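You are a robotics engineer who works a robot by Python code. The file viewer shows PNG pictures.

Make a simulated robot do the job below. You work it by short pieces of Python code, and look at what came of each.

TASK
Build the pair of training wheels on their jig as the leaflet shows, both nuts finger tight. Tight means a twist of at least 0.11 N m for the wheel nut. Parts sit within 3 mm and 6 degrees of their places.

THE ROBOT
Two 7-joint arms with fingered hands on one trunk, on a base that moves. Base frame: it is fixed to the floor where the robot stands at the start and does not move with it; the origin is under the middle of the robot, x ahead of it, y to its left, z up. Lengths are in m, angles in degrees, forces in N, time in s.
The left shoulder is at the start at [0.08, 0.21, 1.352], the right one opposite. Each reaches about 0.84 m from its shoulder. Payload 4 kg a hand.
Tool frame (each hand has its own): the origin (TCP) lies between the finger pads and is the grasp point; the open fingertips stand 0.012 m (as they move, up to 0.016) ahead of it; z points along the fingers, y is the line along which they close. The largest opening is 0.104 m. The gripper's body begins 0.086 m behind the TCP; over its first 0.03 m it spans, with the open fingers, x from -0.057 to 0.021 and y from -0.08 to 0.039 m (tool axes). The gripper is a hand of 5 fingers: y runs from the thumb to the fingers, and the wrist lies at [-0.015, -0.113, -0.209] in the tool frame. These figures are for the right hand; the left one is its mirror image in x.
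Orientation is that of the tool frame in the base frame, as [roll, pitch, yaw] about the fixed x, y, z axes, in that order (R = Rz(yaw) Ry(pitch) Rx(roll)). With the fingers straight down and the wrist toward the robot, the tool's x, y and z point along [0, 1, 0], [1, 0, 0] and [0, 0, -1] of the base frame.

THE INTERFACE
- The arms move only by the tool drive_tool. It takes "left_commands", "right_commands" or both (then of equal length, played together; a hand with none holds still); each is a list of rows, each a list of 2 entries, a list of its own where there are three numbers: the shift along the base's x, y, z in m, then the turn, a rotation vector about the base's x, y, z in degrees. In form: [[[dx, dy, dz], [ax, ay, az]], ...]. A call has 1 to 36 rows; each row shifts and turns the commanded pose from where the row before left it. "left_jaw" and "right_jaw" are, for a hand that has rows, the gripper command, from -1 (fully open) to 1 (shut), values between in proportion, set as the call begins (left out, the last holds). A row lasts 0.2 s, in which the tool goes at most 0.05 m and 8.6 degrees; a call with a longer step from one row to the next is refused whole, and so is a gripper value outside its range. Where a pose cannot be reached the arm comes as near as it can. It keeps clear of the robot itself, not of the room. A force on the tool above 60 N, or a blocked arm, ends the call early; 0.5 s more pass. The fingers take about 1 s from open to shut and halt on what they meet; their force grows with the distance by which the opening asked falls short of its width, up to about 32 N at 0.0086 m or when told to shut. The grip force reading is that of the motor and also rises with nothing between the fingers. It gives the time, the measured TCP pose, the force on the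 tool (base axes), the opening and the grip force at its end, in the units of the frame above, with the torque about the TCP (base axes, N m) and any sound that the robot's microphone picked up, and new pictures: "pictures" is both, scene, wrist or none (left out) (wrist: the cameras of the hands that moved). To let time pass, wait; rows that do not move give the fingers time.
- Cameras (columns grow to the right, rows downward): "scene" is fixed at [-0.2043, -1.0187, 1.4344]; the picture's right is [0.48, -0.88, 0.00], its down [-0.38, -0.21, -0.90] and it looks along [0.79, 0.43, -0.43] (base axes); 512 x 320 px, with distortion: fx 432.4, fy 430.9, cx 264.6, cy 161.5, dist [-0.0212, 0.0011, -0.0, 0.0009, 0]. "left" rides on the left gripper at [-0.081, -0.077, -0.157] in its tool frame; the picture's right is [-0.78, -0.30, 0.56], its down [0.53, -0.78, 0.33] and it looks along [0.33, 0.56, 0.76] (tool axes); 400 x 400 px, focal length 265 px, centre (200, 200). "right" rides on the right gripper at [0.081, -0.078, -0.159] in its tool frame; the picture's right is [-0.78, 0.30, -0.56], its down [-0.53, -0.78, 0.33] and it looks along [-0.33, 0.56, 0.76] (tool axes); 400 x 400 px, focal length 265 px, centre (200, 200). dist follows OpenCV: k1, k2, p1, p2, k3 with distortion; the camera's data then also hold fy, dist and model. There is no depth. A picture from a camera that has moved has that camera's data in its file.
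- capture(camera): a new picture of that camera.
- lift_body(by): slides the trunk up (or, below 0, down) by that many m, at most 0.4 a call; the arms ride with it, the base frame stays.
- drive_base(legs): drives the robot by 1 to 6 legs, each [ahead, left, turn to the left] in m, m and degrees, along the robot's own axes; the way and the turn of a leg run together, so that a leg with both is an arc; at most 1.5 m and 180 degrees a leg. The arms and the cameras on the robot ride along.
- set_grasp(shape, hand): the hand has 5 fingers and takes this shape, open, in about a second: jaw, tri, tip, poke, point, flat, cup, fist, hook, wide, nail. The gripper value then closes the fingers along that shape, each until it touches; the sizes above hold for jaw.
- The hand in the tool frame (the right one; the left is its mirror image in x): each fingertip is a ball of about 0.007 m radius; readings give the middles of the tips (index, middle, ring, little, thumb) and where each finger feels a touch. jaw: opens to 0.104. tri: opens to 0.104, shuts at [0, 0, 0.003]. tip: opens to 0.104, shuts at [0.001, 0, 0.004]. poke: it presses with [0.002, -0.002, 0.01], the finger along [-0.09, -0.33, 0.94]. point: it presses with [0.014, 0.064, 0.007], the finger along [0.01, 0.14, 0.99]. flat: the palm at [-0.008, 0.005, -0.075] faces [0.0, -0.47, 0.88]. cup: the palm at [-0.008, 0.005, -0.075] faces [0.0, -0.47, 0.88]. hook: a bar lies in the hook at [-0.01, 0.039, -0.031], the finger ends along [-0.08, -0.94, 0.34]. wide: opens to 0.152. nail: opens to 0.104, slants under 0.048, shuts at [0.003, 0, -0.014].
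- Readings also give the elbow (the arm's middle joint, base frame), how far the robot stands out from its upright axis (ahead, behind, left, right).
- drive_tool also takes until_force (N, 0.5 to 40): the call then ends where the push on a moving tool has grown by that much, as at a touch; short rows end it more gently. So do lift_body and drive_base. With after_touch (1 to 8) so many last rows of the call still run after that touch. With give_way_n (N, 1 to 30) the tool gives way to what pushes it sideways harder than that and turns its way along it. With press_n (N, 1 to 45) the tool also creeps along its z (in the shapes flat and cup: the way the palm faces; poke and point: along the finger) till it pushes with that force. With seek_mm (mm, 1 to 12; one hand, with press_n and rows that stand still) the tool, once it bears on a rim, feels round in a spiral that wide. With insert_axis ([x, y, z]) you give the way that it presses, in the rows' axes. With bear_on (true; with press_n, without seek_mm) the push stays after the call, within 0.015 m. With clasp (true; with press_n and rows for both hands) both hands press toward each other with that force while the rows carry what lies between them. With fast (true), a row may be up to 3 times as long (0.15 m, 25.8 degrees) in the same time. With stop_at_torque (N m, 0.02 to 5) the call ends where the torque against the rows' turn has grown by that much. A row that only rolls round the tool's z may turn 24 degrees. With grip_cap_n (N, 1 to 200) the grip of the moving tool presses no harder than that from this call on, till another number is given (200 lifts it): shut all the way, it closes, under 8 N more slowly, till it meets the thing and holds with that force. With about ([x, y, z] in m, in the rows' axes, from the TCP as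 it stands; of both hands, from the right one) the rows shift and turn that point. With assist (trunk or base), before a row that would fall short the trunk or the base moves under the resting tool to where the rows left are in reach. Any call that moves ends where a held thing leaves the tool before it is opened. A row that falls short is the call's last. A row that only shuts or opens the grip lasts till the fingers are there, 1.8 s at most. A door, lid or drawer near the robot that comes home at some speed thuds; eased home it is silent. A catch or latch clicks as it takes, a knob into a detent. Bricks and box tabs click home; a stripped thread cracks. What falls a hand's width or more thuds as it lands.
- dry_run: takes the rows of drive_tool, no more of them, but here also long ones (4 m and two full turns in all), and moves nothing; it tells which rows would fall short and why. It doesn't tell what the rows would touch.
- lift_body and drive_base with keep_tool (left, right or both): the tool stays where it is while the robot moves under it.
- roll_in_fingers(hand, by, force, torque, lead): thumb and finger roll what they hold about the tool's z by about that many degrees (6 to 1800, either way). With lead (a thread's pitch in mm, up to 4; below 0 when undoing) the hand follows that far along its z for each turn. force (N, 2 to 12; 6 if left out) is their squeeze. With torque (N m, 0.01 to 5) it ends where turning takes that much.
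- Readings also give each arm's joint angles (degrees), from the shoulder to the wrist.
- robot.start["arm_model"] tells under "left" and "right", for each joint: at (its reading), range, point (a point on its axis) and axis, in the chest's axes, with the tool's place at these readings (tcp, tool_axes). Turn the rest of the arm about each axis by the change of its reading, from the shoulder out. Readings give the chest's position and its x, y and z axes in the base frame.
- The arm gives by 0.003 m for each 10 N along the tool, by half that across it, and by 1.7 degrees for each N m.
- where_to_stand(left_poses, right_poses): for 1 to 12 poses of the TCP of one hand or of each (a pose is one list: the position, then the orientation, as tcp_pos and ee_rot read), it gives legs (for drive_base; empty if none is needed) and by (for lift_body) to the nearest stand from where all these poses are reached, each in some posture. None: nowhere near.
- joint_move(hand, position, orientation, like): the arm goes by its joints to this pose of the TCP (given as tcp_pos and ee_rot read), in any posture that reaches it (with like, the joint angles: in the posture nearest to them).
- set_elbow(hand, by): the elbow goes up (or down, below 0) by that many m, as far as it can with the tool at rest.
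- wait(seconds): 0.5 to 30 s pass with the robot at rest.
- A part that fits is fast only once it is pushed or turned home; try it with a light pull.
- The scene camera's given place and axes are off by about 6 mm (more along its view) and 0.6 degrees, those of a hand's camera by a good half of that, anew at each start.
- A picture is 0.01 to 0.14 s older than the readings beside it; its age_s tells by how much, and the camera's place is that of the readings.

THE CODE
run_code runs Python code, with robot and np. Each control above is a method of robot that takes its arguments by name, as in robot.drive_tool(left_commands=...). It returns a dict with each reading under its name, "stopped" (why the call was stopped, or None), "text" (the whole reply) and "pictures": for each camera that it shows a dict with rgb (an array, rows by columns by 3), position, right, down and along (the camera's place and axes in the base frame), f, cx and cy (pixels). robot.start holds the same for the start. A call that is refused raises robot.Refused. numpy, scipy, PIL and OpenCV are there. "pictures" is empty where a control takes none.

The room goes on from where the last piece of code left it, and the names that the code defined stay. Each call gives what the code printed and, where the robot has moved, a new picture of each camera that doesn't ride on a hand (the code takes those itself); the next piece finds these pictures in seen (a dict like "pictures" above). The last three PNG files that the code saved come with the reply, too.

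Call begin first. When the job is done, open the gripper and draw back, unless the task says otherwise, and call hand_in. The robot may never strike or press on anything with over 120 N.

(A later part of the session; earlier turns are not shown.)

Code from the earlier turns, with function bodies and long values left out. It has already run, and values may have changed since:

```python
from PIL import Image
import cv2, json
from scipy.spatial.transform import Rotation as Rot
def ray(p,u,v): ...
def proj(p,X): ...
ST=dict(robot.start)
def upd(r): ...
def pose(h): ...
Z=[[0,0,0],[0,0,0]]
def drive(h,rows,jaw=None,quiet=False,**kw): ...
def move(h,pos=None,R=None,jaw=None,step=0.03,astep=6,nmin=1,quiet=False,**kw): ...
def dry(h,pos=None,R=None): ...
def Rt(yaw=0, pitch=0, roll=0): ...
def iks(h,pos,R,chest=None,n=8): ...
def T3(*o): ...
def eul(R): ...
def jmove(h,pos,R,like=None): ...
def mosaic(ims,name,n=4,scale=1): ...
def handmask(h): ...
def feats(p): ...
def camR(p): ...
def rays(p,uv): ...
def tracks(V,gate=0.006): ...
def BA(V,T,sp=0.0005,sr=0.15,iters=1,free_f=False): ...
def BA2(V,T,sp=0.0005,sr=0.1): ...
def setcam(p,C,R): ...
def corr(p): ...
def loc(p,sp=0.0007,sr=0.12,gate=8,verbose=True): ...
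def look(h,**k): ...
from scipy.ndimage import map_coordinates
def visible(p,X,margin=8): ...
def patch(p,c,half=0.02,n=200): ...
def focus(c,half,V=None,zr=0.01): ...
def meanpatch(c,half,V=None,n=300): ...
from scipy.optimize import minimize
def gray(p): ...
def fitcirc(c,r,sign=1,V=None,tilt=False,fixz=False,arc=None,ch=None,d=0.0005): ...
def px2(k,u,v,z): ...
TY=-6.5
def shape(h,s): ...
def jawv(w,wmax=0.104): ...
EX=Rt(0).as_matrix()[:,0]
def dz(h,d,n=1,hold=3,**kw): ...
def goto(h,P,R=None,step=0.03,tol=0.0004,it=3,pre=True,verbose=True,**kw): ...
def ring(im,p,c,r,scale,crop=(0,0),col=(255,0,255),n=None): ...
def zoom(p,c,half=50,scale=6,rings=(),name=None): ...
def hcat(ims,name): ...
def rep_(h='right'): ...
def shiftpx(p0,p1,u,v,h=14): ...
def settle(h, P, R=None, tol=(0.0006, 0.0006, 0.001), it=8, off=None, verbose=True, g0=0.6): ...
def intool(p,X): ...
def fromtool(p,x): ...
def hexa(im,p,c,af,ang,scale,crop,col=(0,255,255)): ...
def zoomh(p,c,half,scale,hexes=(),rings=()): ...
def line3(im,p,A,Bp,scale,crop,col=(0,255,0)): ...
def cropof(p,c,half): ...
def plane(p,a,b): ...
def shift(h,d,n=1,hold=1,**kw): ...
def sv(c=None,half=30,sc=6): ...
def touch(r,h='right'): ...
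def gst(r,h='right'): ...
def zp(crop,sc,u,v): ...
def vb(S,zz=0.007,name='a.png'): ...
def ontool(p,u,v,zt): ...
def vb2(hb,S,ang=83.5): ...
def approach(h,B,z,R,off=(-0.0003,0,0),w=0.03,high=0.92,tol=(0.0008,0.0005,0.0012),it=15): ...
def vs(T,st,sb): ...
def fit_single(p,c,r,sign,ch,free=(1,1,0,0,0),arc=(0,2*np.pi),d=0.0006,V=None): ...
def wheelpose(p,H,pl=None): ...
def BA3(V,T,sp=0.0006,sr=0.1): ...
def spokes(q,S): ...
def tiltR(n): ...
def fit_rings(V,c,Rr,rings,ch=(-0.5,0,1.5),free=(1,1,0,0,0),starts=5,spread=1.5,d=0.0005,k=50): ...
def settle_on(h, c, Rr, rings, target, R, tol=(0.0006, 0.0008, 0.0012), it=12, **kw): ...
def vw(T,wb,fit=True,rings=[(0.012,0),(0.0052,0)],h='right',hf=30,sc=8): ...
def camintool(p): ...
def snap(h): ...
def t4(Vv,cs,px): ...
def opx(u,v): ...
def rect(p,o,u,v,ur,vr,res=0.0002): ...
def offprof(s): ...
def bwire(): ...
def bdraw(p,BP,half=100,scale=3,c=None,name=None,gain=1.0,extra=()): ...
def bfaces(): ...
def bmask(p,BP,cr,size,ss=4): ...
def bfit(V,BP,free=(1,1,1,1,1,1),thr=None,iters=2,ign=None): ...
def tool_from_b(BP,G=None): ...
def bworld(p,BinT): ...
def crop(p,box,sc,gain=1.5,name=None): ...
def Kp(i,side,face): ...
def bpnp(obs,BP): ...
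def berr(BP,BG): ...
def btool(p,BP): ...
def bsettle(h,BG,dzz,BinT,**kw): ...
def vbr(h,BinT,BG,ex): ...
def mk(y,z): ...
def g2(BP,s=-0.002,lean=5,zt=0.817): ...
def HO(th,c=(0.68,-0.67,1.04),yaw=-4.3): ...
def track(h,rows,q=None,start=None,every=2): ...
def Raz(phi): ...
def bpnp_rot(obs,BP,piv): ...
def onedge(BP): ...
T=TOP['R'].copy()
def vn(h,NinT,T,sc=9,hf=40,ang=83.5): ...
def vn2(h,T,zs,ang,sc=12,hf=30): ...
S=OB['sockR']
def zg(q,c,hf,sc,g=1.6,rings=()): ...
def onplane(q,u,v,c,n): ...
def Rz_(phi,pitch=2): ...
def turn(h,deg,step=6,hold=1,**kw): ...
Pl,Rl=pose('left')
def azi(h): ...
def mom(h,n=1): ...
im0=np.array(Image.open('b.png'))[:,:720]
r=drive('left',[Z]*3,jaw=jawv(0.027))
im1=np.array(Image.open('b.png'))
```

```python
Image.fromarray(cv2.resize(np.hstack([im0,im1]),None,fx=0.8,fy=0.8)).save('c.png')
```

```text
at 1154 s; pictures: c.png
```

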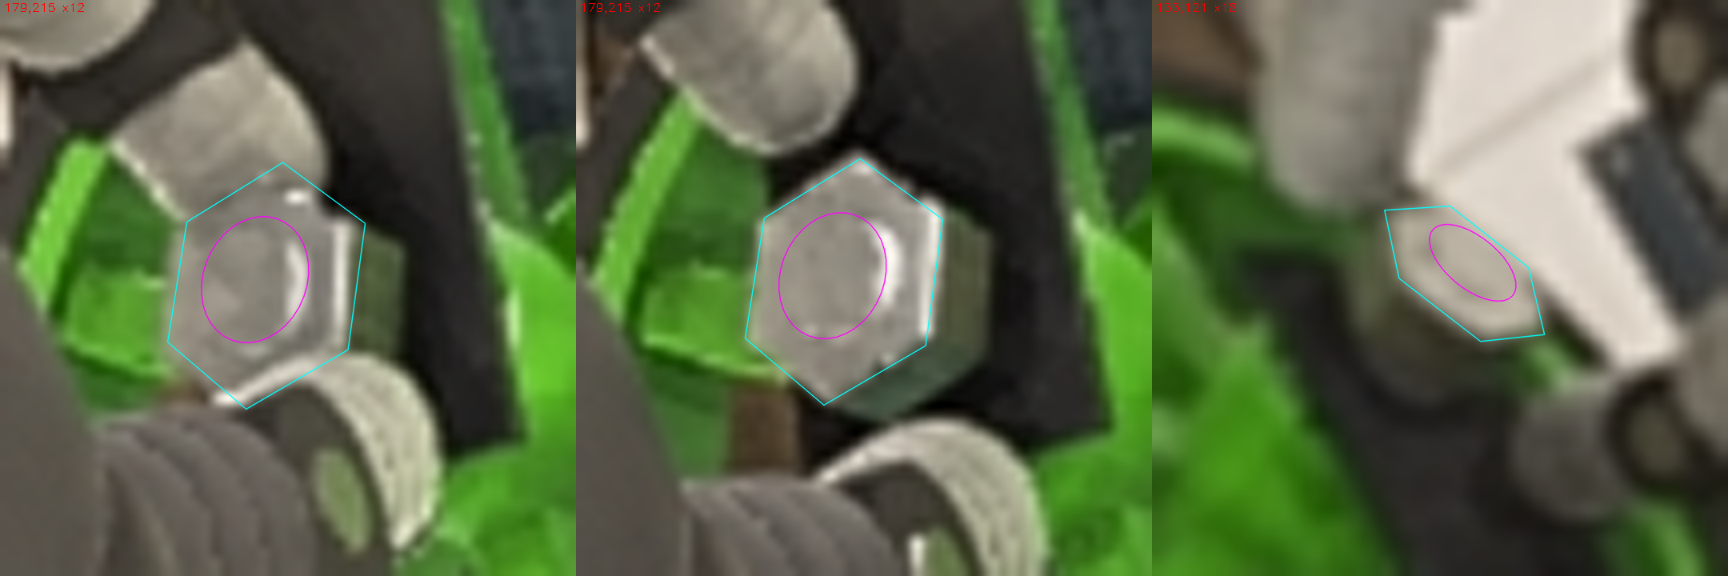

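```python
def cycle(h,T,start,deg,zt,cap_=7,tq=0.09,step=5,release=True,yoff=0.0,xoff=0.0,verbose=True):
    # open hand: wind back to azimuth 'start', centre, pinch, turn clockwise
    back=start-azi(h)
    if abs(back)>1:
        r=drive(h,[[[0,0,0.002],[0,0,0]]]+[[[0,0,0],[0,0,back/int(np.ceil(abs(back)/12))]]]*int(np.ceil(abs(back)/12)),quiet=True)
        if r['stopped']: return 'windback '+r['stopped'],None
    q=settle(h,T+[0,0,zt],Rz_(start),tol=(0.0005,0.0005,0.0005),off=np.array([xoff,yoff,0]),verbose=False,it=10)
    e=fromtool(q,[0,0,0])-T
    r=drive(h,[Z]*3,jaw=1,grip_cap_n=cap_,quiet=True);tp=np.array(ST[h+'_fingertips'])
    s='tcp-T %s grip open %.4f tips %s %s F %s'%(np.round(e*1000,1),ST[h+'_opening'],np.round(tp[0]*1000,1),np.round(tp[4]*1000,1),ST[h+'_mean force'] if h+'_mean force' in ST else '')
    if r['stopped'] or not 0.009<ST[h+'_opening']<0.018 or abs(tp[0,0])>0.004 or abs(tp[4,0])>0.004: print(s);return 'bad grip',look(h,verbose=False)
    a0=azi(h);r=turn(h,-deg,step=step,hold=1,stop_at_torque=tq,quiet=True);tp=np.array(ST[h+'_fingertips'])
    print(s,'| turned %.1f Mz %.2f F %s open %.4f tips %s %s'%(a0-azi(h),ST[h+'_moment'][2],ST[h+'_ft_force'],ST[h+'_opening'],np.round(tp[0]*1000,1),np.round(tp[4]*1000,1)))
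    if r['stopped'] or ST[h+'_opening']<0.009: return 'stop '+str(r['stopped']),look(h,verbose=False)
    if release: r=drive(h,[Z]*2,jaw=jawv(0.027),quiet=True)
    return None,look(h,verbose=False)
ims=[]
for k,zt in enumerate((-0.0012,-0.0016,-0.002)):
    st_,q=cycle('left',T,35,120,zt)
    ims.append(zoomh(q,T-[0,0,0.005],30,8,[(T+[0,0,-0.002-0.0005*k],0.017,azi('left')-30)],[(T,0.005)]))
    if st_: print(st_);break
p=look('right');ims.append(zg(p,T-[0,0,0.005],20,12,1.5,[(T,0.005)]));hcat(ims,'c.png')
```

```text
tcp-T [ 0.4  0.5 -1.4] grip open 0.0150 tips [-1.1 10.   3.9] [  0.4 -18.2   3.1] F [-0.25, 0.63, 0.14] | turned 119.7 Mz 0.00 F [-0.1, -0.9, -0.1] open 0.0151 tips [-1.3 11.1  4.1] [  0.1 -17.4   2.8]
tcp-T [-0.2 -0.1 -1.4] grip open 0.0128 tips [-0.7 12.2  3.8] [  0.9 -17.1   1.8] F [-0.55, 0.61, 0.16] | turned 119.7 Mz 0.04 F [1.1, -0.7, 0.4] open 0.0145 tips [-0.6 13.1  3.8] [ -0.1 -15.7   2.8]
tcp-T [-0.2  0.1 -1.8] grip open 0.0143 tips [-1.3 13.3  4.1] [  0.7 -17.2   3.4] F [0.09, 0.42, 0.77] | turned 120.2 Mz 0.00 F [-1.8, 0.6, 3.6] open 0.0065 tips [-1.9  3.1  1.8] [-3.  -8.5  2.6]
stop None
loc right: 76/93 inl, shift mm [ 0.32 -0.14 -0.27] rot [ 0.04 -0.01 -0.02]
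at 1195 s; pictures: scene, c.png
```

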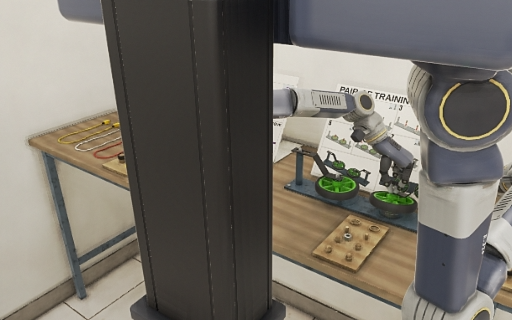

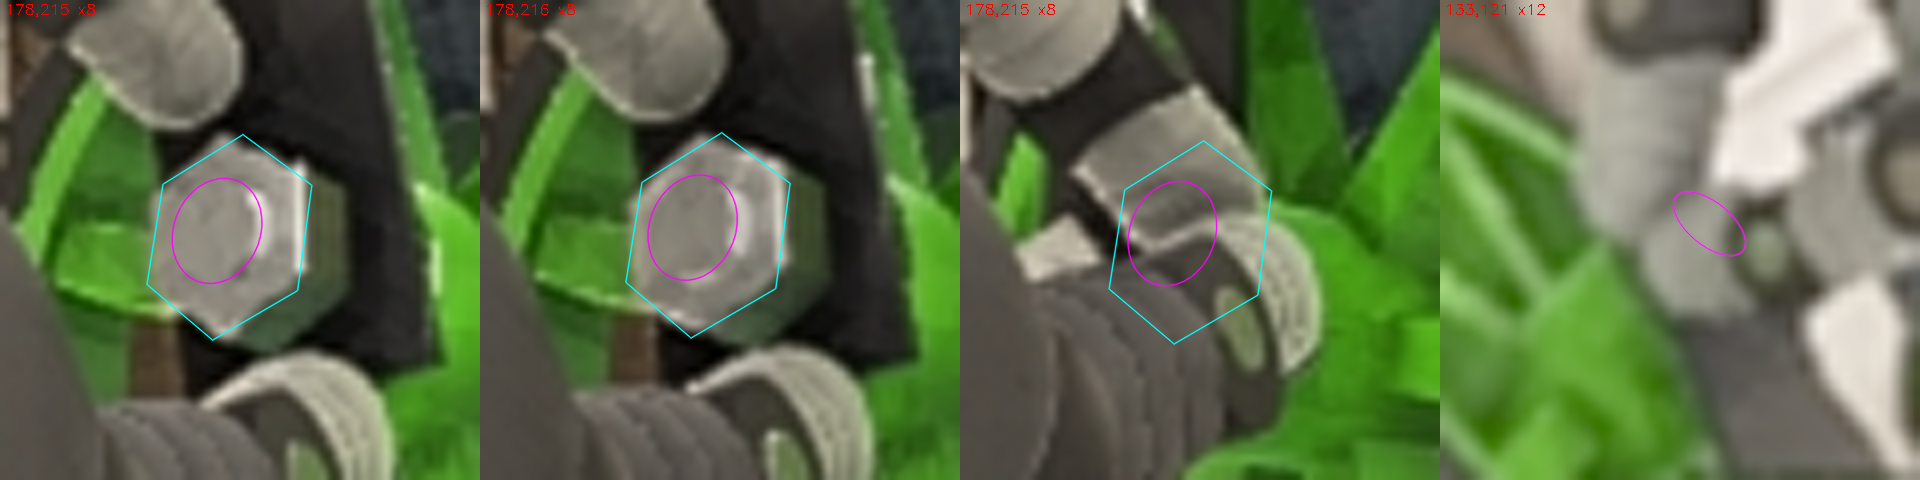

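```python
r=upd(robot.wait(seconds=0.5));gst(r,'left')
pl=look('left');p=look('right')
hcat([crop(pl,(60,100,360,400),3,gain=1.4),crop(p,(70,40,270,240),4.5,gain=1.4)],'a.png')
```

```text
t 1195.8 open 0.0056 grip 7.0 tips [-0.0019, 0.0031, 0.0018] [-0.0031, -0.0094, 0.0022] ['left_touch: [[-0.0018, 0.0008, 0.008], -, -, -, -]'] ['left_mean force: [-1.69, 0.16, 3.97]']
loc left: 33/43 inl, shift mm [ 0.65 -0.71 -0.36] rot [ 0.04 -0.05 -0.05]
loc right: 87/102 inl, shift mm [ 0.44 -0.09 -0.15] rot [ 0.03  0.01 -0.02]
at 1196 s; pictures: scene, a.png
```

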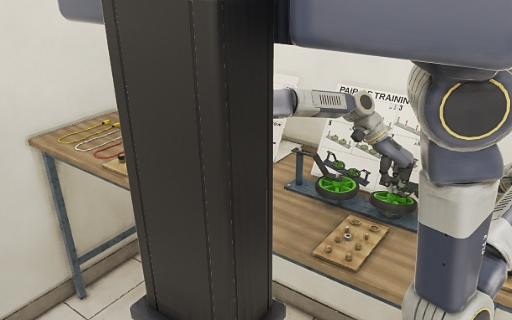

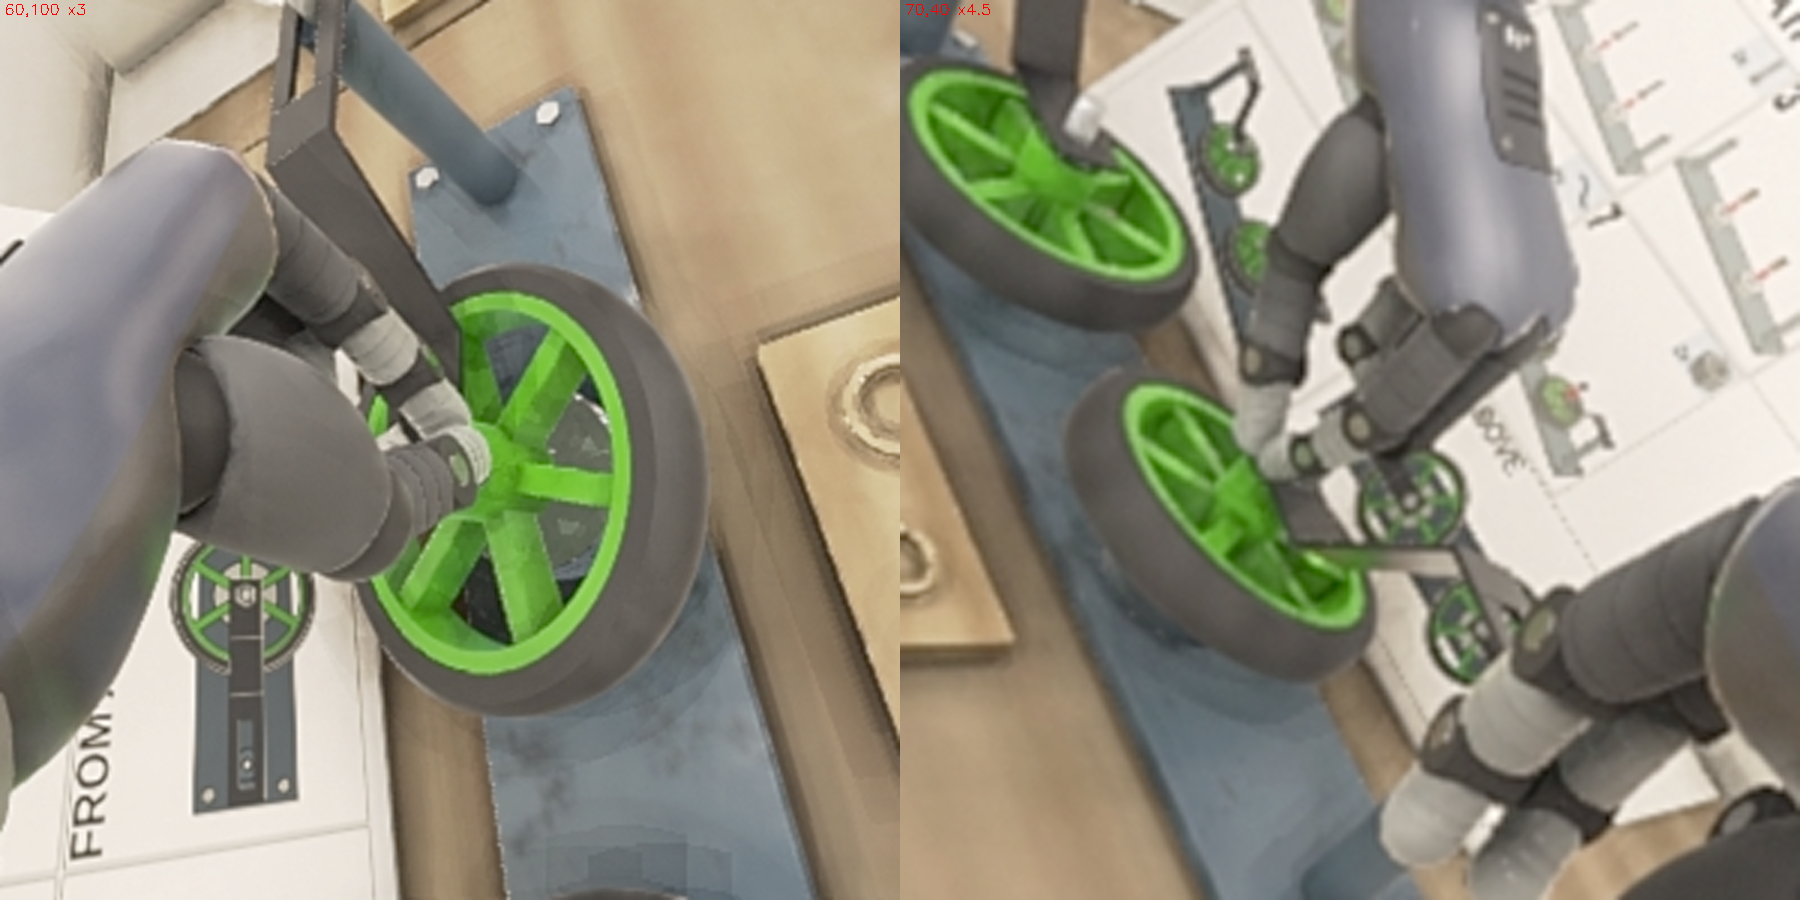

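```python
r=shift('left',[-0.009,0.001,0],9,hold=3);gst(r,'left')
pl=look('left');p=look('right');im0=[crop(pl,(100,130,340,370),3,gain=1.4),crop(p,(90,70,234,214),5,gain=1.4)];hcat(im0,'a.png')
if np.linalg.norm(ST['left_mean force'])<8:
    r=shift('left',[-0.008,0.001,0],8,hold=3);gst(r,'left')
pl=look('left');p=look('right');im1=[crop(pl,(100,130,340,370),3,gain=1.4),crop(p,(90,70,234,214),5,gain=1.4)];hcat(im1,'b.png')
```

```text
left t=1198.3 pos [ 0.8177 -0.8277  0.8792] rot [178.0, 0.1, 4.9] F [-1.0, 0.0, 2.7] M [-0.03, -0.06, 0.03] open 0.0002 grip 7.1
   > left_mean force: [-0.67, -0.09, 2.87]
   > right_mean force: [-0.12, 0.43, -0.16]
   > left joints allow a turn about the tool's z of: [20.0, -150.0]
  t 1198.3 open 0.0002 grip 7.1 tips [-0.0018, 0.0042, 0.0043] [-0.0008, -0.007, 0.0029] [] ['left_mean force: [-0.67, -0.09, 2.87]']
loc left: 29/38 inl, shift mm [ 0.13 -0.13 -0.24] rot [-0.11 -0.04 -0.02]
loc right: 93/104 inl, shift mm [ 0.4  -0.06 -0.21] rot [ 0.03 -0.01 -0.03]
left t=1200.4 pos [ 0.8116 -0.827   0.8788] rot [178.1, 0.3, 4.9] F [0.1, 0.3, 0.3] M [-0.03, 0.02, 0.01] open 0.0002 grip 4.7 STOP: stopped in row 9 (left hand): the held thing left the tool; the commanded pose is now the measured one
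   > left joints allow a turn about the tool's z of: [30.0, -160.0]
   > stopped in row 9 (left hand): the held thing left the tool; the commanded pose is now the measured one
  t 1200.4 open 0.0002 grip 4.7 tips [-0.0018, 0.0042, 0.0043] [0.0, -0.0072, 0.003] [] []
loc left: 21/27 inl, shift mm [-0.48  0.23 -0.31] rot [ 0.08 -0.    0.04]
loc right: 89/102 inl, shift mm [-0.39 -0.03  0.35] rot [-0.01 -0.02  0.07]
at 1200 s; pictures: scene, a.png, b.png
```

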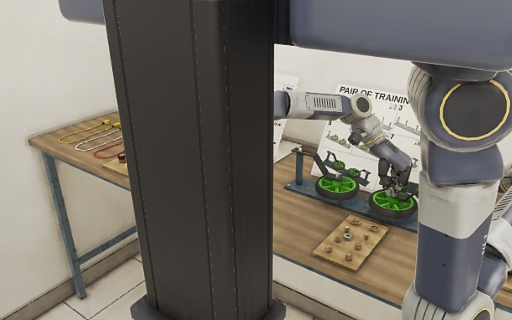

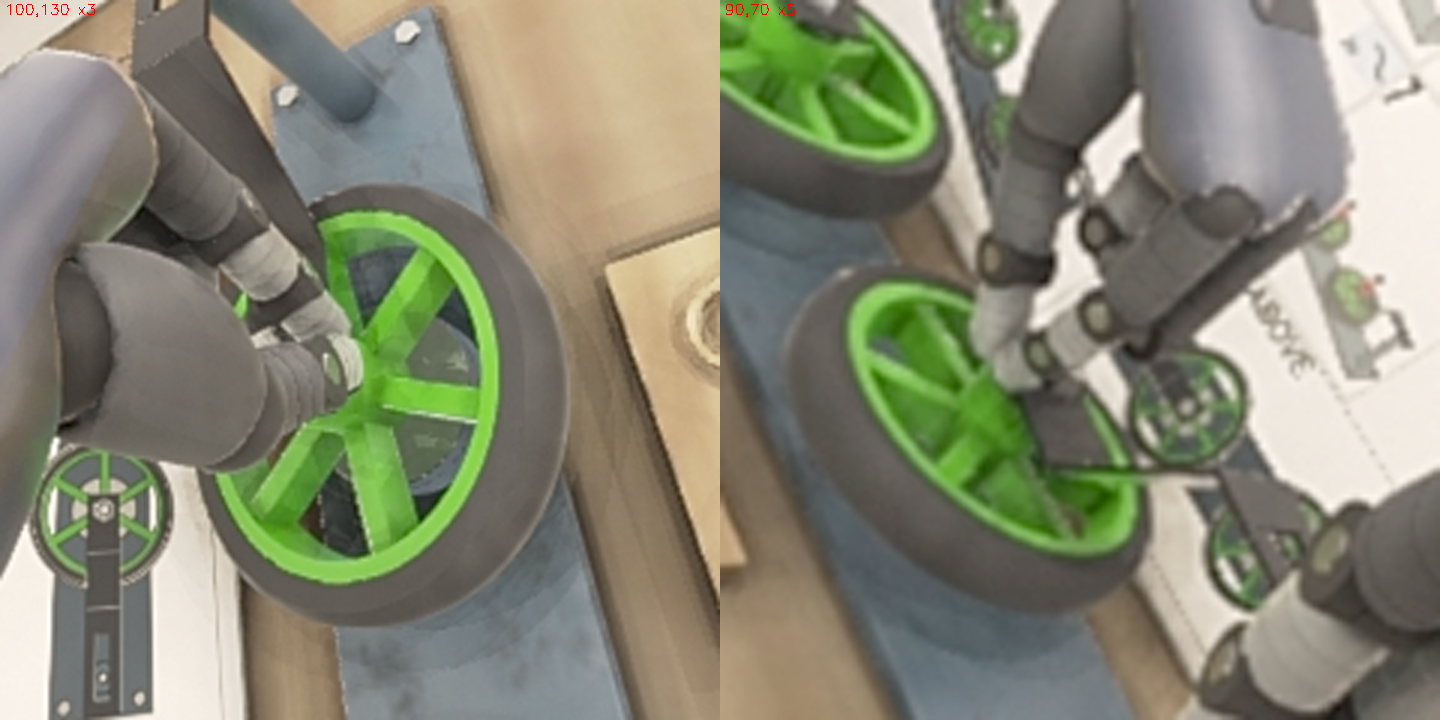

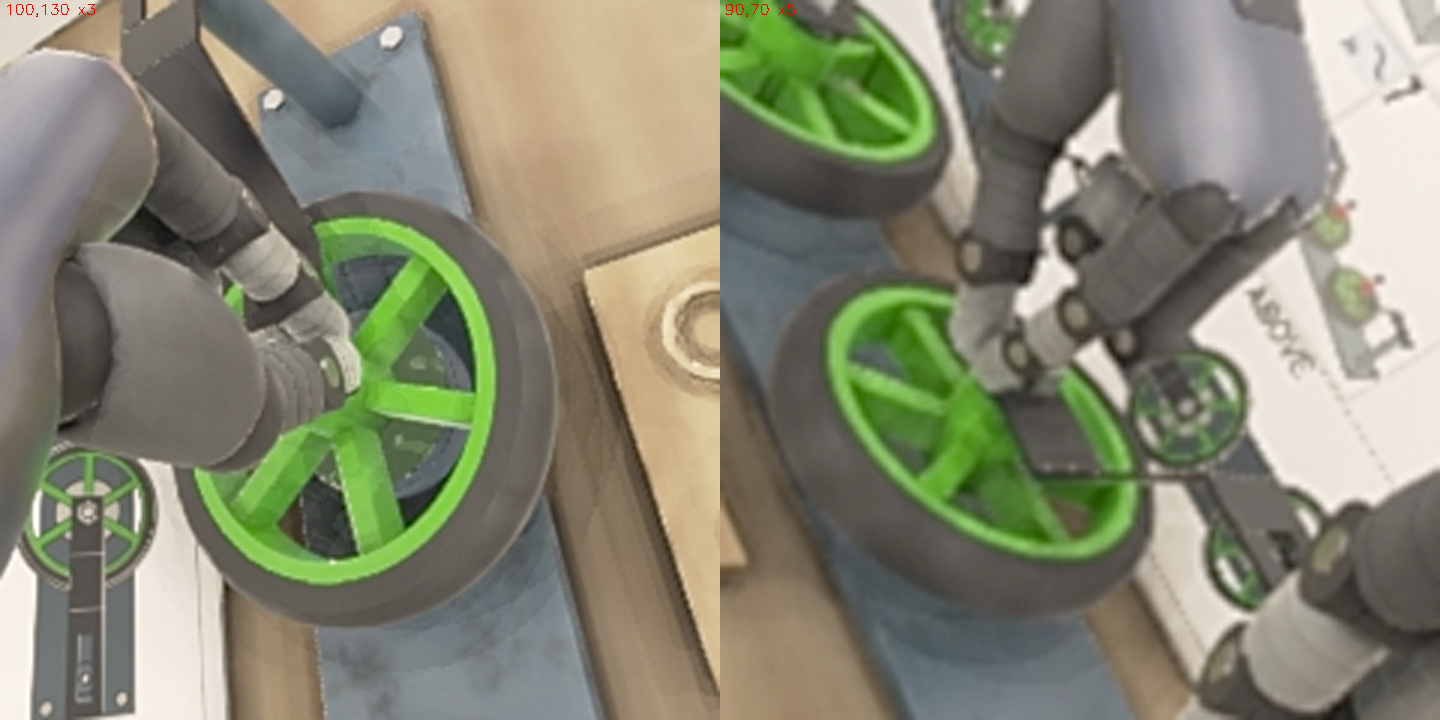

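```python
r=shift('left',[-0.003,0,0.004],2,hold=0,quiet=True);r=dz('left',0.045,5,hold=1,quiet=True)
Vt=[look('left')]
move('left',[0.78,-0.74,0.96],Rt(-10),quiet=True);Vt.append(look('left'))
move('left',[0.745,-0.75,0.905],Rt(-10,46),quiet=True);Vt.append(look('left'))
Vt.append(look('right'))
rg=[(T,0.005),(S+[0,0,0.025],0.0516)]
mosaic([zoom(q,S+[0,0,0.03],100,3.5,rg) for q in Vt],'a.png',n=2)
mosaic([zg(q,T-[0,0,0.006],28,12,1.5,[(T,0.005),(S+[0,0,0.040],0.0055)]) for q in Vt],'b.png',n=2)
```

```text
loc left: 50/55 inl, shift mm [ 0.05 -0.49 -0.85] rot [ 0.07  0.09 -0.02]
loc left: 236/271 inl, shift mm [0.17 0.26 0.18] rot [-0.03  0.05 -0.09]
loc left: 110/136 inl, shift mm [-0.16  0.03 -0.45] rot [-0.02  0.04 -0.04]
loc right: 162/176 inl, shift mm [-0.29  0.38  0.14] rot [ 0.   -0.04  0.02]
at 1209 s; pictures: scene, a.png, b.png
```

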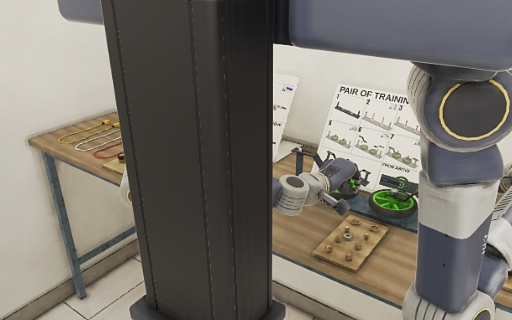

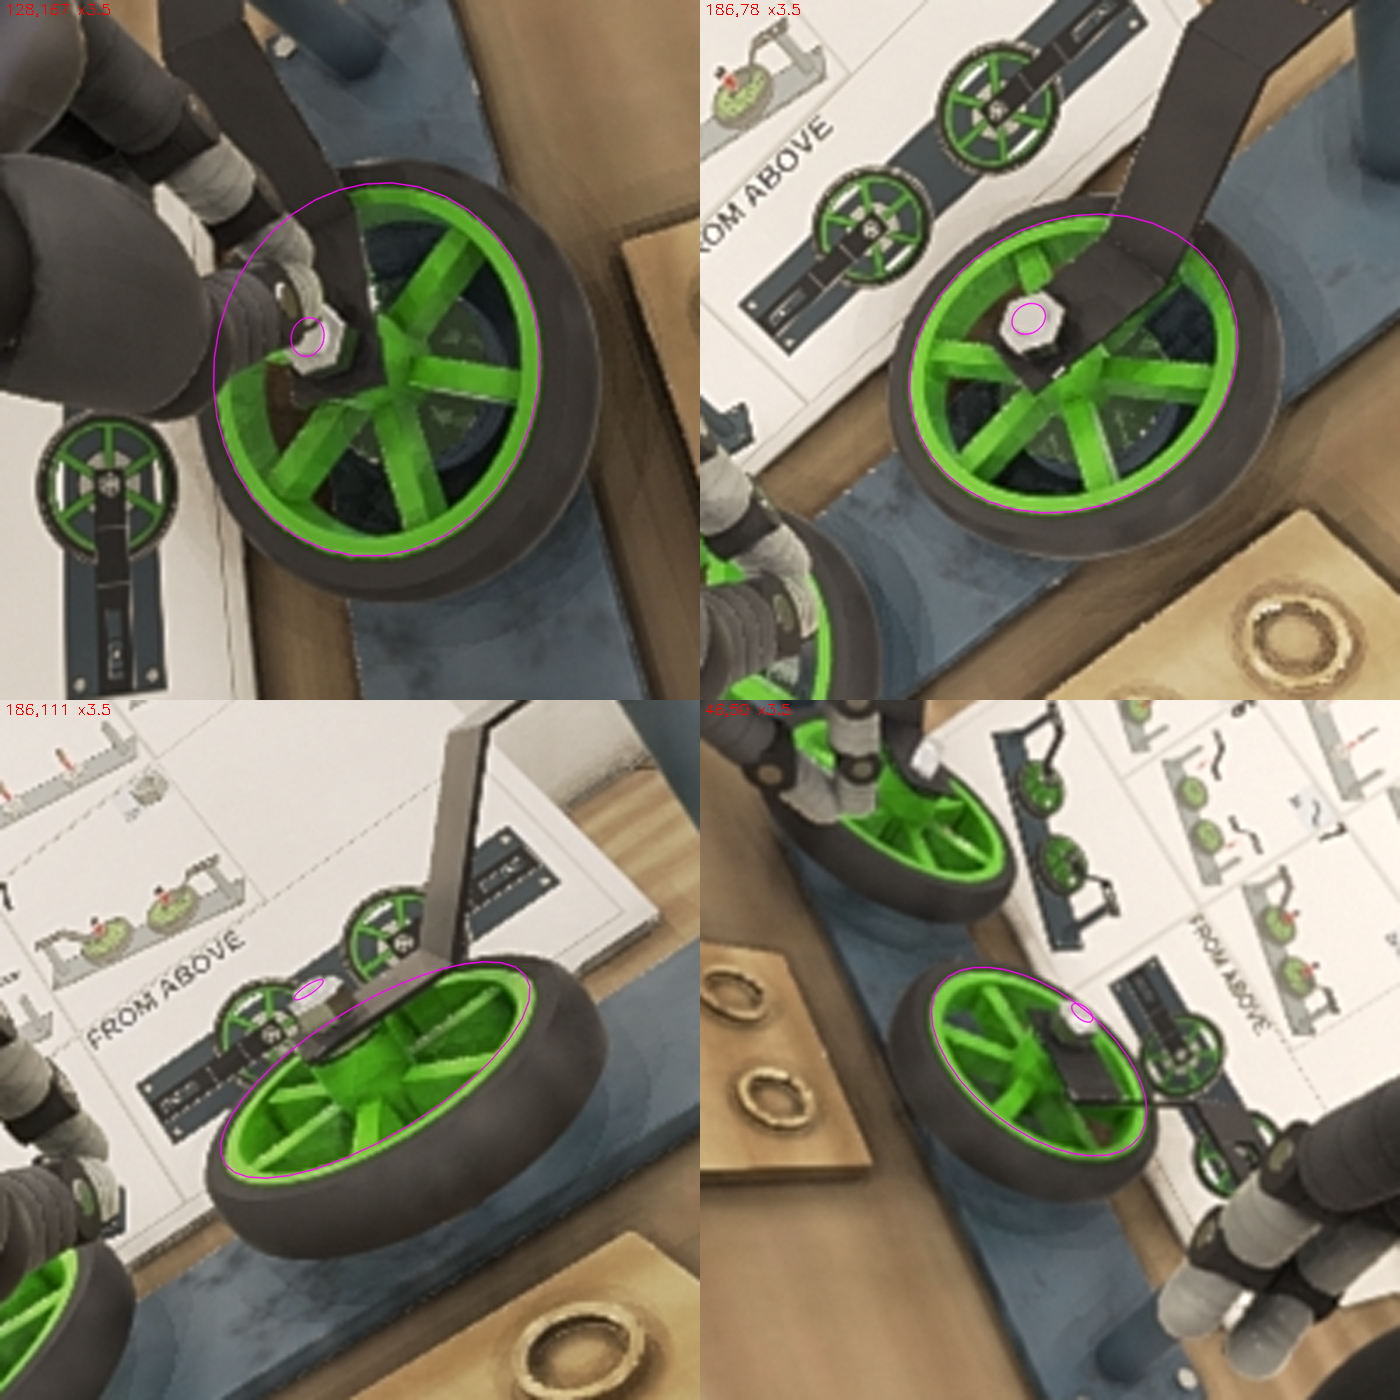

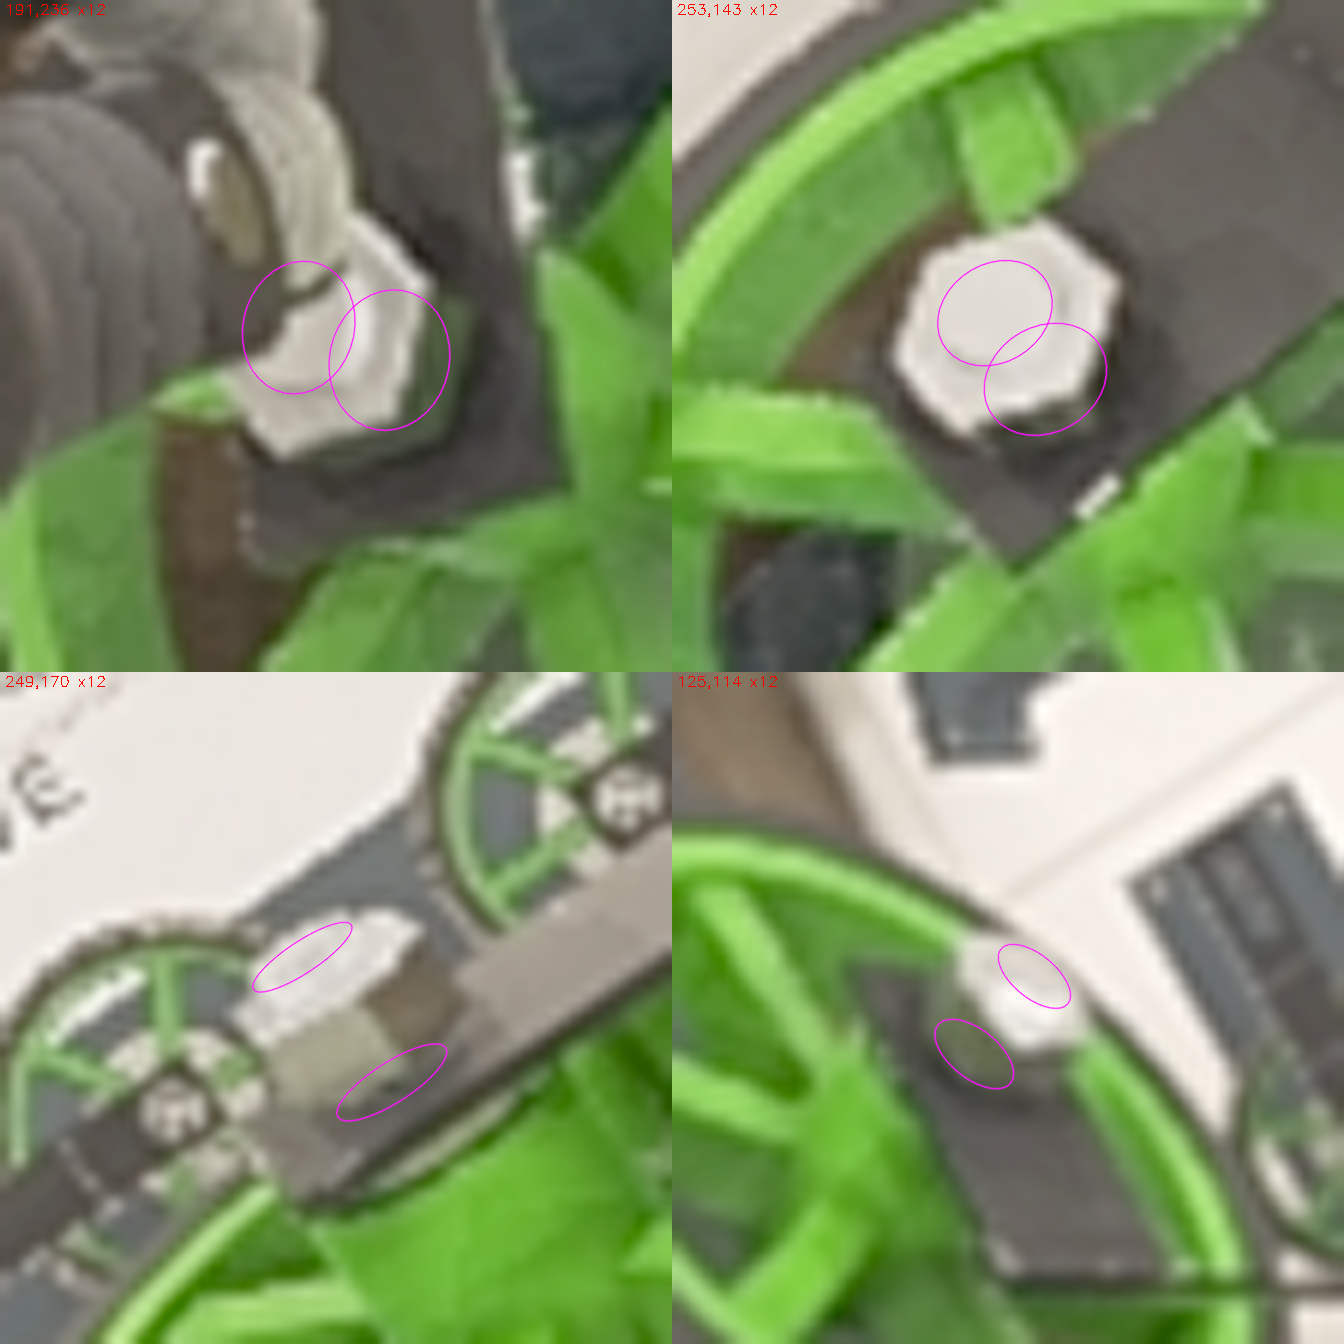

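```python
def hexfit(V,c,zr=(-0.006,0.0),free_xy=True,af=0.017):
    # edge fit of a hexagon top face: returns centre, corner azimuth
    Gs=[cv2.GaussianBlur(q['rgb'].astype(np.float32).mean(2),(0,0),0.5) for q in V];t=np.linspace(-0.38,0.38,7)*af/np.sqrt(3)
    def cost(x):
        C=np.array(c)+[x[0]/1000,x[1]/1000,x[2]/1000];th=np.radians(x[3]+30+60*np.arange(6));Nn=np.c_[np.cos(th),np.sin(th),0*th];Tt=np.c_[-np.sin(th),np.cos(th),0*th]
        P=(C+Nn[:,None]*af/2+Tt[:,None]*t[None,:,None]).reshape(-1,3);N_=np.repeat(Nn,7,0);s=0
        for q,g in zip(V,Gs):
            a=proj(q,P-0.0006*N_);b=proj(q,P+0.0006*N_)
            s+=np.mean(np.tanh(np.clip(map_coordinates(g,a.T[::-1],order=1)-map_coordinates(g,b.T[::-1],order=1),0,None)/40))
        return -s/len(V)+0.01*(x[0]**2+x[1]**2)
    best=None
    for a0 in range(0,60,12):
        for z0 in np.linspace(zr[0],zr[1],3)*1000:
            x0=np.array([0,0,z0,a0]);s=minimize(cost,x0,method='Nelder-Mead',options=dict(initial_simplex=x0+np.vstack([np.zeros(4),np.diag([.6,.6,.8,5])]),xatol=0.05,fatol=1e-4))
            if best is None or s.fun<best.fun: best=s
    x=best.x;print('hex',np.round(x[:3],2),'corner az %.1f'%((x[3]+30)%60-30),'score %.2f'%-best.fun);return np.array(c)+x[:3]/1000,(x[3]+30)%60-30
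Cn,an=hexfit(Vt[1:],T)
hcat([zoomh(q,T-[0,0,0.005],24,12,[(Cn,0.017,an),(Cn-[0,0,0.009],0.017,an,(255,255,0))]) for q in Vt[1:]],'a.png')
```

```text
hex [-0.09 -0.22 -2.59] corner az -5.0 score 0.67
at 1209 s; pictures: a.png
```

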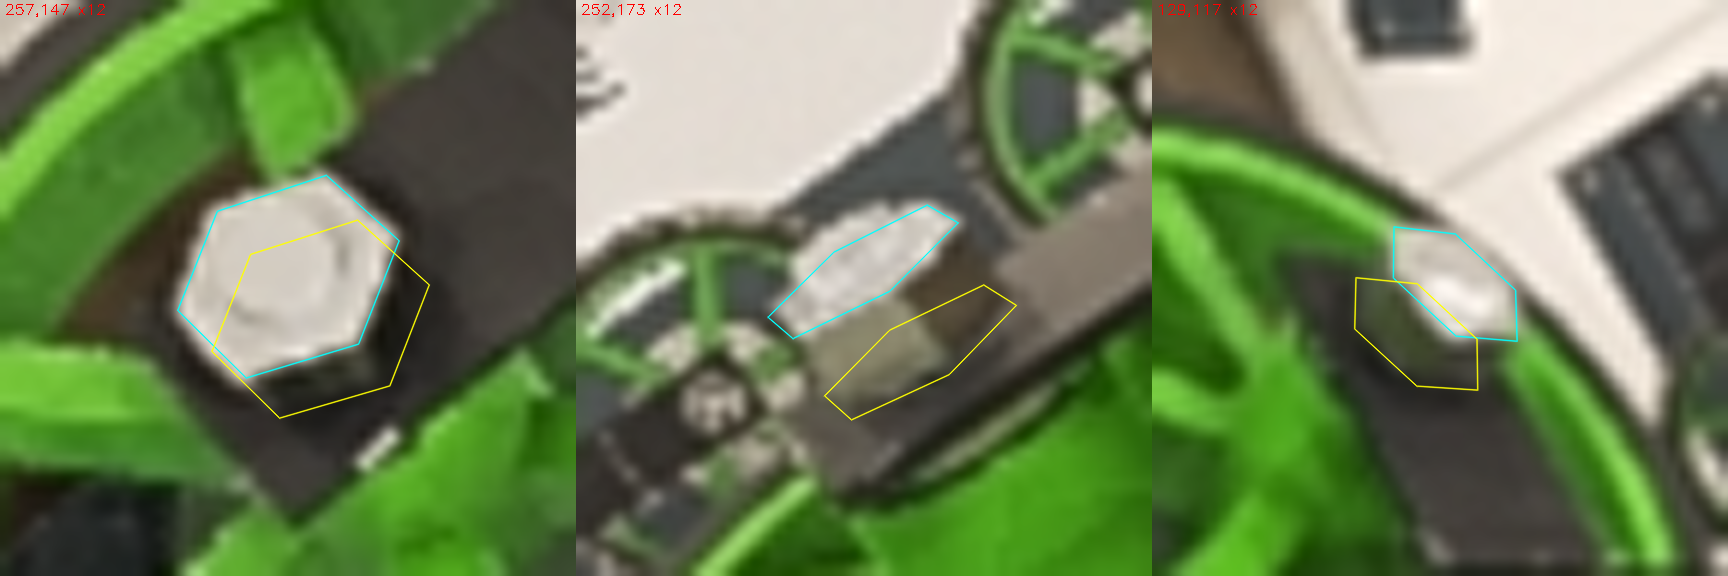

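```python
move('left',[0.77,-0.76,0.96],Rt(0,10),quiet=True)
r=drive('left',[Z]*3,jaw=jawv(0.008),grip_cap_n=6,quiet=True);print(ST['left_opening'],ST['left_fingertips'])
Pp=T-0.0225*EX
move('left',[Pp[0],Pp[1],0.93],Rt(0,2),step=0.02,quiet=True)
pl=settle('left',np.r_[Pp[:2],0.895],Rt(0,2),tol=(0.0007,0.0007,0.001))
r=dz('left',-0.012,6,hold=2,until_force=2,quiet=True)
for i in range(9):
    r=dz('left',-0.0007,1,hold=4,quiet=True);q=look('left',verbose=False)
    print(np.round((fromtool(q,[0,0,0])-T)*1000,1),ST['left_tcp_pos'][2],ST['left_mean force'])
    if ST['left_mean force'][2]>1.2: break
pl=look('left');p=look('right');hcat([zg(pl,Pp-[0,0,0.01],40,9,1.4),zg(p,Pp-[0,0,0.01],25,14.4,1.4)],'a.png')
r=dz('left',0.025,4,hold=0,quiet=True)
```

```text
0.0088 [[-0.0015, 0.0112, 0.0041], [0.0074, -0.0045, -0.0469], [0.0244, -0.0071, -0.0549], [0.036, -0.0081, -0.0624], [0.0001, -0.0114, 0.0025]]
settle left [ 0.8242 -0.8505  0.8954] [ 0.1  0.  -0. ] loc [[1.5, 0.5, -33.9], [-1.1, 0.1, -0.9], [-0.8, -0.7, -0.1], [-0.4, -0.5, -0.4]]
[ -2.8 -21.8   3.2] 0.8843 [-0.14, -0.06, -0.09]
[ -2.6 -21.8   1.6] 0.8824 [-0.01, -0.01, -0.07]
[ -2.4 -22.1   1. ] 0.8819 [-0.05, -0.19, 0.04]
[ -2.2 -22.    0.9] 0.8818 [0.52, 0.13, -0.17]
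[ -1.7 -22.2   0.2] 0.8811 [0.48, -0.13, -0.19]
[ -2.2 -22.3  -0.8] 0.8793 [-0.12, 0.05, 0.48]
[ -2.1 -22.3  -0.7] 0.8781 [0.19, 0.08, 0.74]
[ -2.5 -21.8  -1.1] 0.8808 [-0.41, 0.04, 0.06]
[ -2.3 -22.6  -1.7] 0.8785 [-0.22, 0.6, 1.72]
loc left: 46/78 inl, shift mm [-0.77  0.51 -0.82] rot [0.   0.16 0.04]
loc right: 63/74 inl, shift mm [-0.33  0.12  0.28] rot [ 0.02 -0.01  0.06]
at 1230 s; pictures: scene, a.png
```

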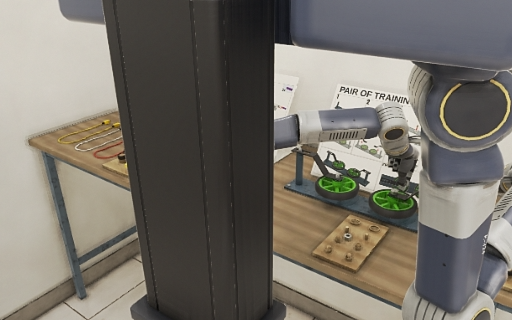

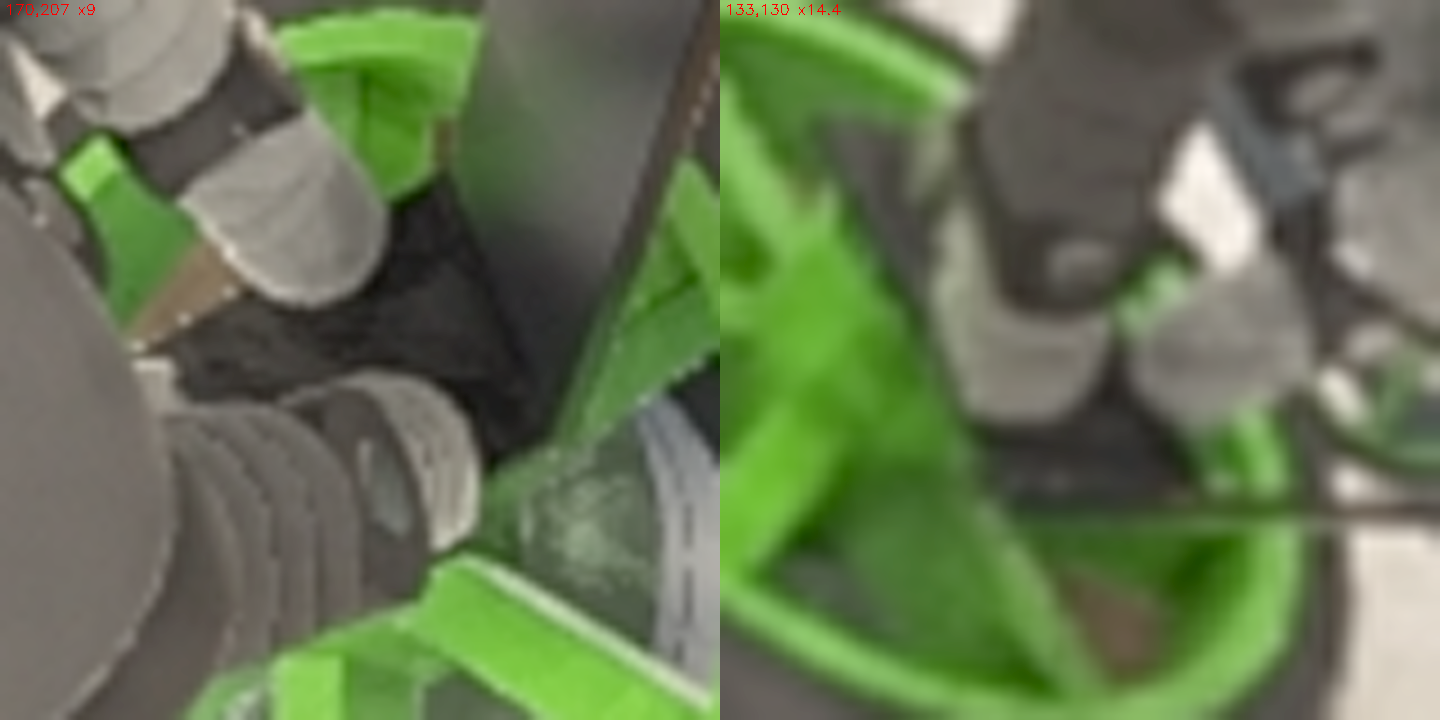

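```python
move('left',[0.78,-0.78,0.99],Rt(0,0),quiet=True)
r=shape('left','nail');r=drive('left',[Z]*4,jaw=jawv(0.017),grip_cap_n=6,quiet=True);print(ST['left_opening'],ST['left_fingertips'])
p=look('right');o,d=ray(p,150,60);d=d/np.linalg.norm(d);print(o,d)
Pv=o+0.19*d;zt_=np.array([0,0,-1.]);zt_=zt_-d*(zt_@d);zt_/=np.linalg.norm(zt_);Rv=Rot.from_matrix(np.c_[d,np.cross(zt_,d),zt_]);print(Pv,Rv.as_matrix())
dd=dry('left',Pv,Rv)
```

```text
0.0176 [[-0.0026, 0.016, -0.014], [0.0091, -0.0041, -0.0469], [0.0253, -0.0071, -0.056], [0.0358, -0.0095, -0.0628], [-0.002, -0.0156, -0.0145]]
loc right: 145/164 inl, shift mm [-0.31  0.03  0.19] rot [-0.01 -0.04  0.05]
[ 0.5417 -1.0146  1.0853] [ 0.6862  0.6457 -0.3349]
[ 0.672  -0.892   1.0216] [[ 0.6862  0.6853 -0.2439]
 [ 0.6457 -0.7282 -0.2295]
 [-0.3349  0.     -0.9422]]
every row is in reach
left fingertips at the last pose, as now bent (base frame): [[0.685, -0.903, 1.037], [0.688, -0.873, 1.064], [0.699, -0.858, 1.067], [0.706, -0.848, 1.069], [0.664, -0.879, 1.037]]
at 1235 s; pictures: scene
```

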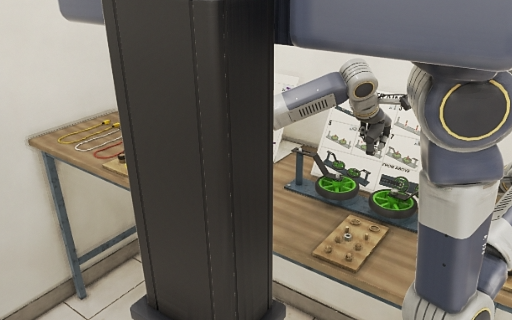

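```python
Pv2=Pv+[0.0,0.012,0.0];move('left',Pv2,Rv,quiet=True)
p=look('right');pl=look('left')
def sideview(p,pl,name=None,sc=12):
    c=fromtool(pl,[0,0,-0.012]);im=zg(p,c,40,sc,1.5);cr=cropof(p,c,40)
    def px(x): return tuple(np.round((proj(p,fromtool(pl,x))-cr+0.5)*sc-0.5).astype(int).tolist())
    for z in (-0.02,-0.015,-0.01,-0.005,0,0.005,0.01):
        cv2.line(im,px([-0.002,-0.02,z]),px([-0.002,0.02,z]),(0,200,255),1);cv2.putText(im,'%d'%(z*1000),px([-0.002,0.021,z]),0,0.5,(255,0,0),1)
    for y in (-0.0085,0.0085): cv2.line(im,px([-0.002,y,-0.02]),px([-0.002,y,0.01]),(255,0,255),1)
    return im
im0=sideview(p,pl)
r=drive('left',[Z]*3,jaw=jawv(0.012),quiet=True);print(ST['left_opening'],ST['left_fingertips'])
p=look('right');pl=look('left');im1=sideview(p,pl);hcat([im0,im1],'a.png')
crop(pl,(150,170,260,280),8,name='b.png');
```

```text
loc right: 115/128 inl, shift mm [-0.23  0.1   0.28] rot [ 0.02 -0.02  0.03]
loc left: 28/34 inl, shift mm [-0.05 -0.47 -0.33] rot [-0.05  0.04 -0.04]
0.0117 [[-0.003, 0.013, -0.0134], [0.0091, -0.0041, -0.0469], [0.0253, -0.0071, -0.056], [0.037, -0.0087, -0.062], [-0.0029, -0.0139, -0.0149]]
loc right: 122/139 inl, shift mm [-0.32 -0.07  0.46] rot [ 0.03 -0.01  0.05]
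loc left: 30/37 inl, shift mm [ 0.35 -0.38 -0.68] rot [-0.06  0.03 -0.01]
at 1238 s; pictures: scene, a.png, b.png
```

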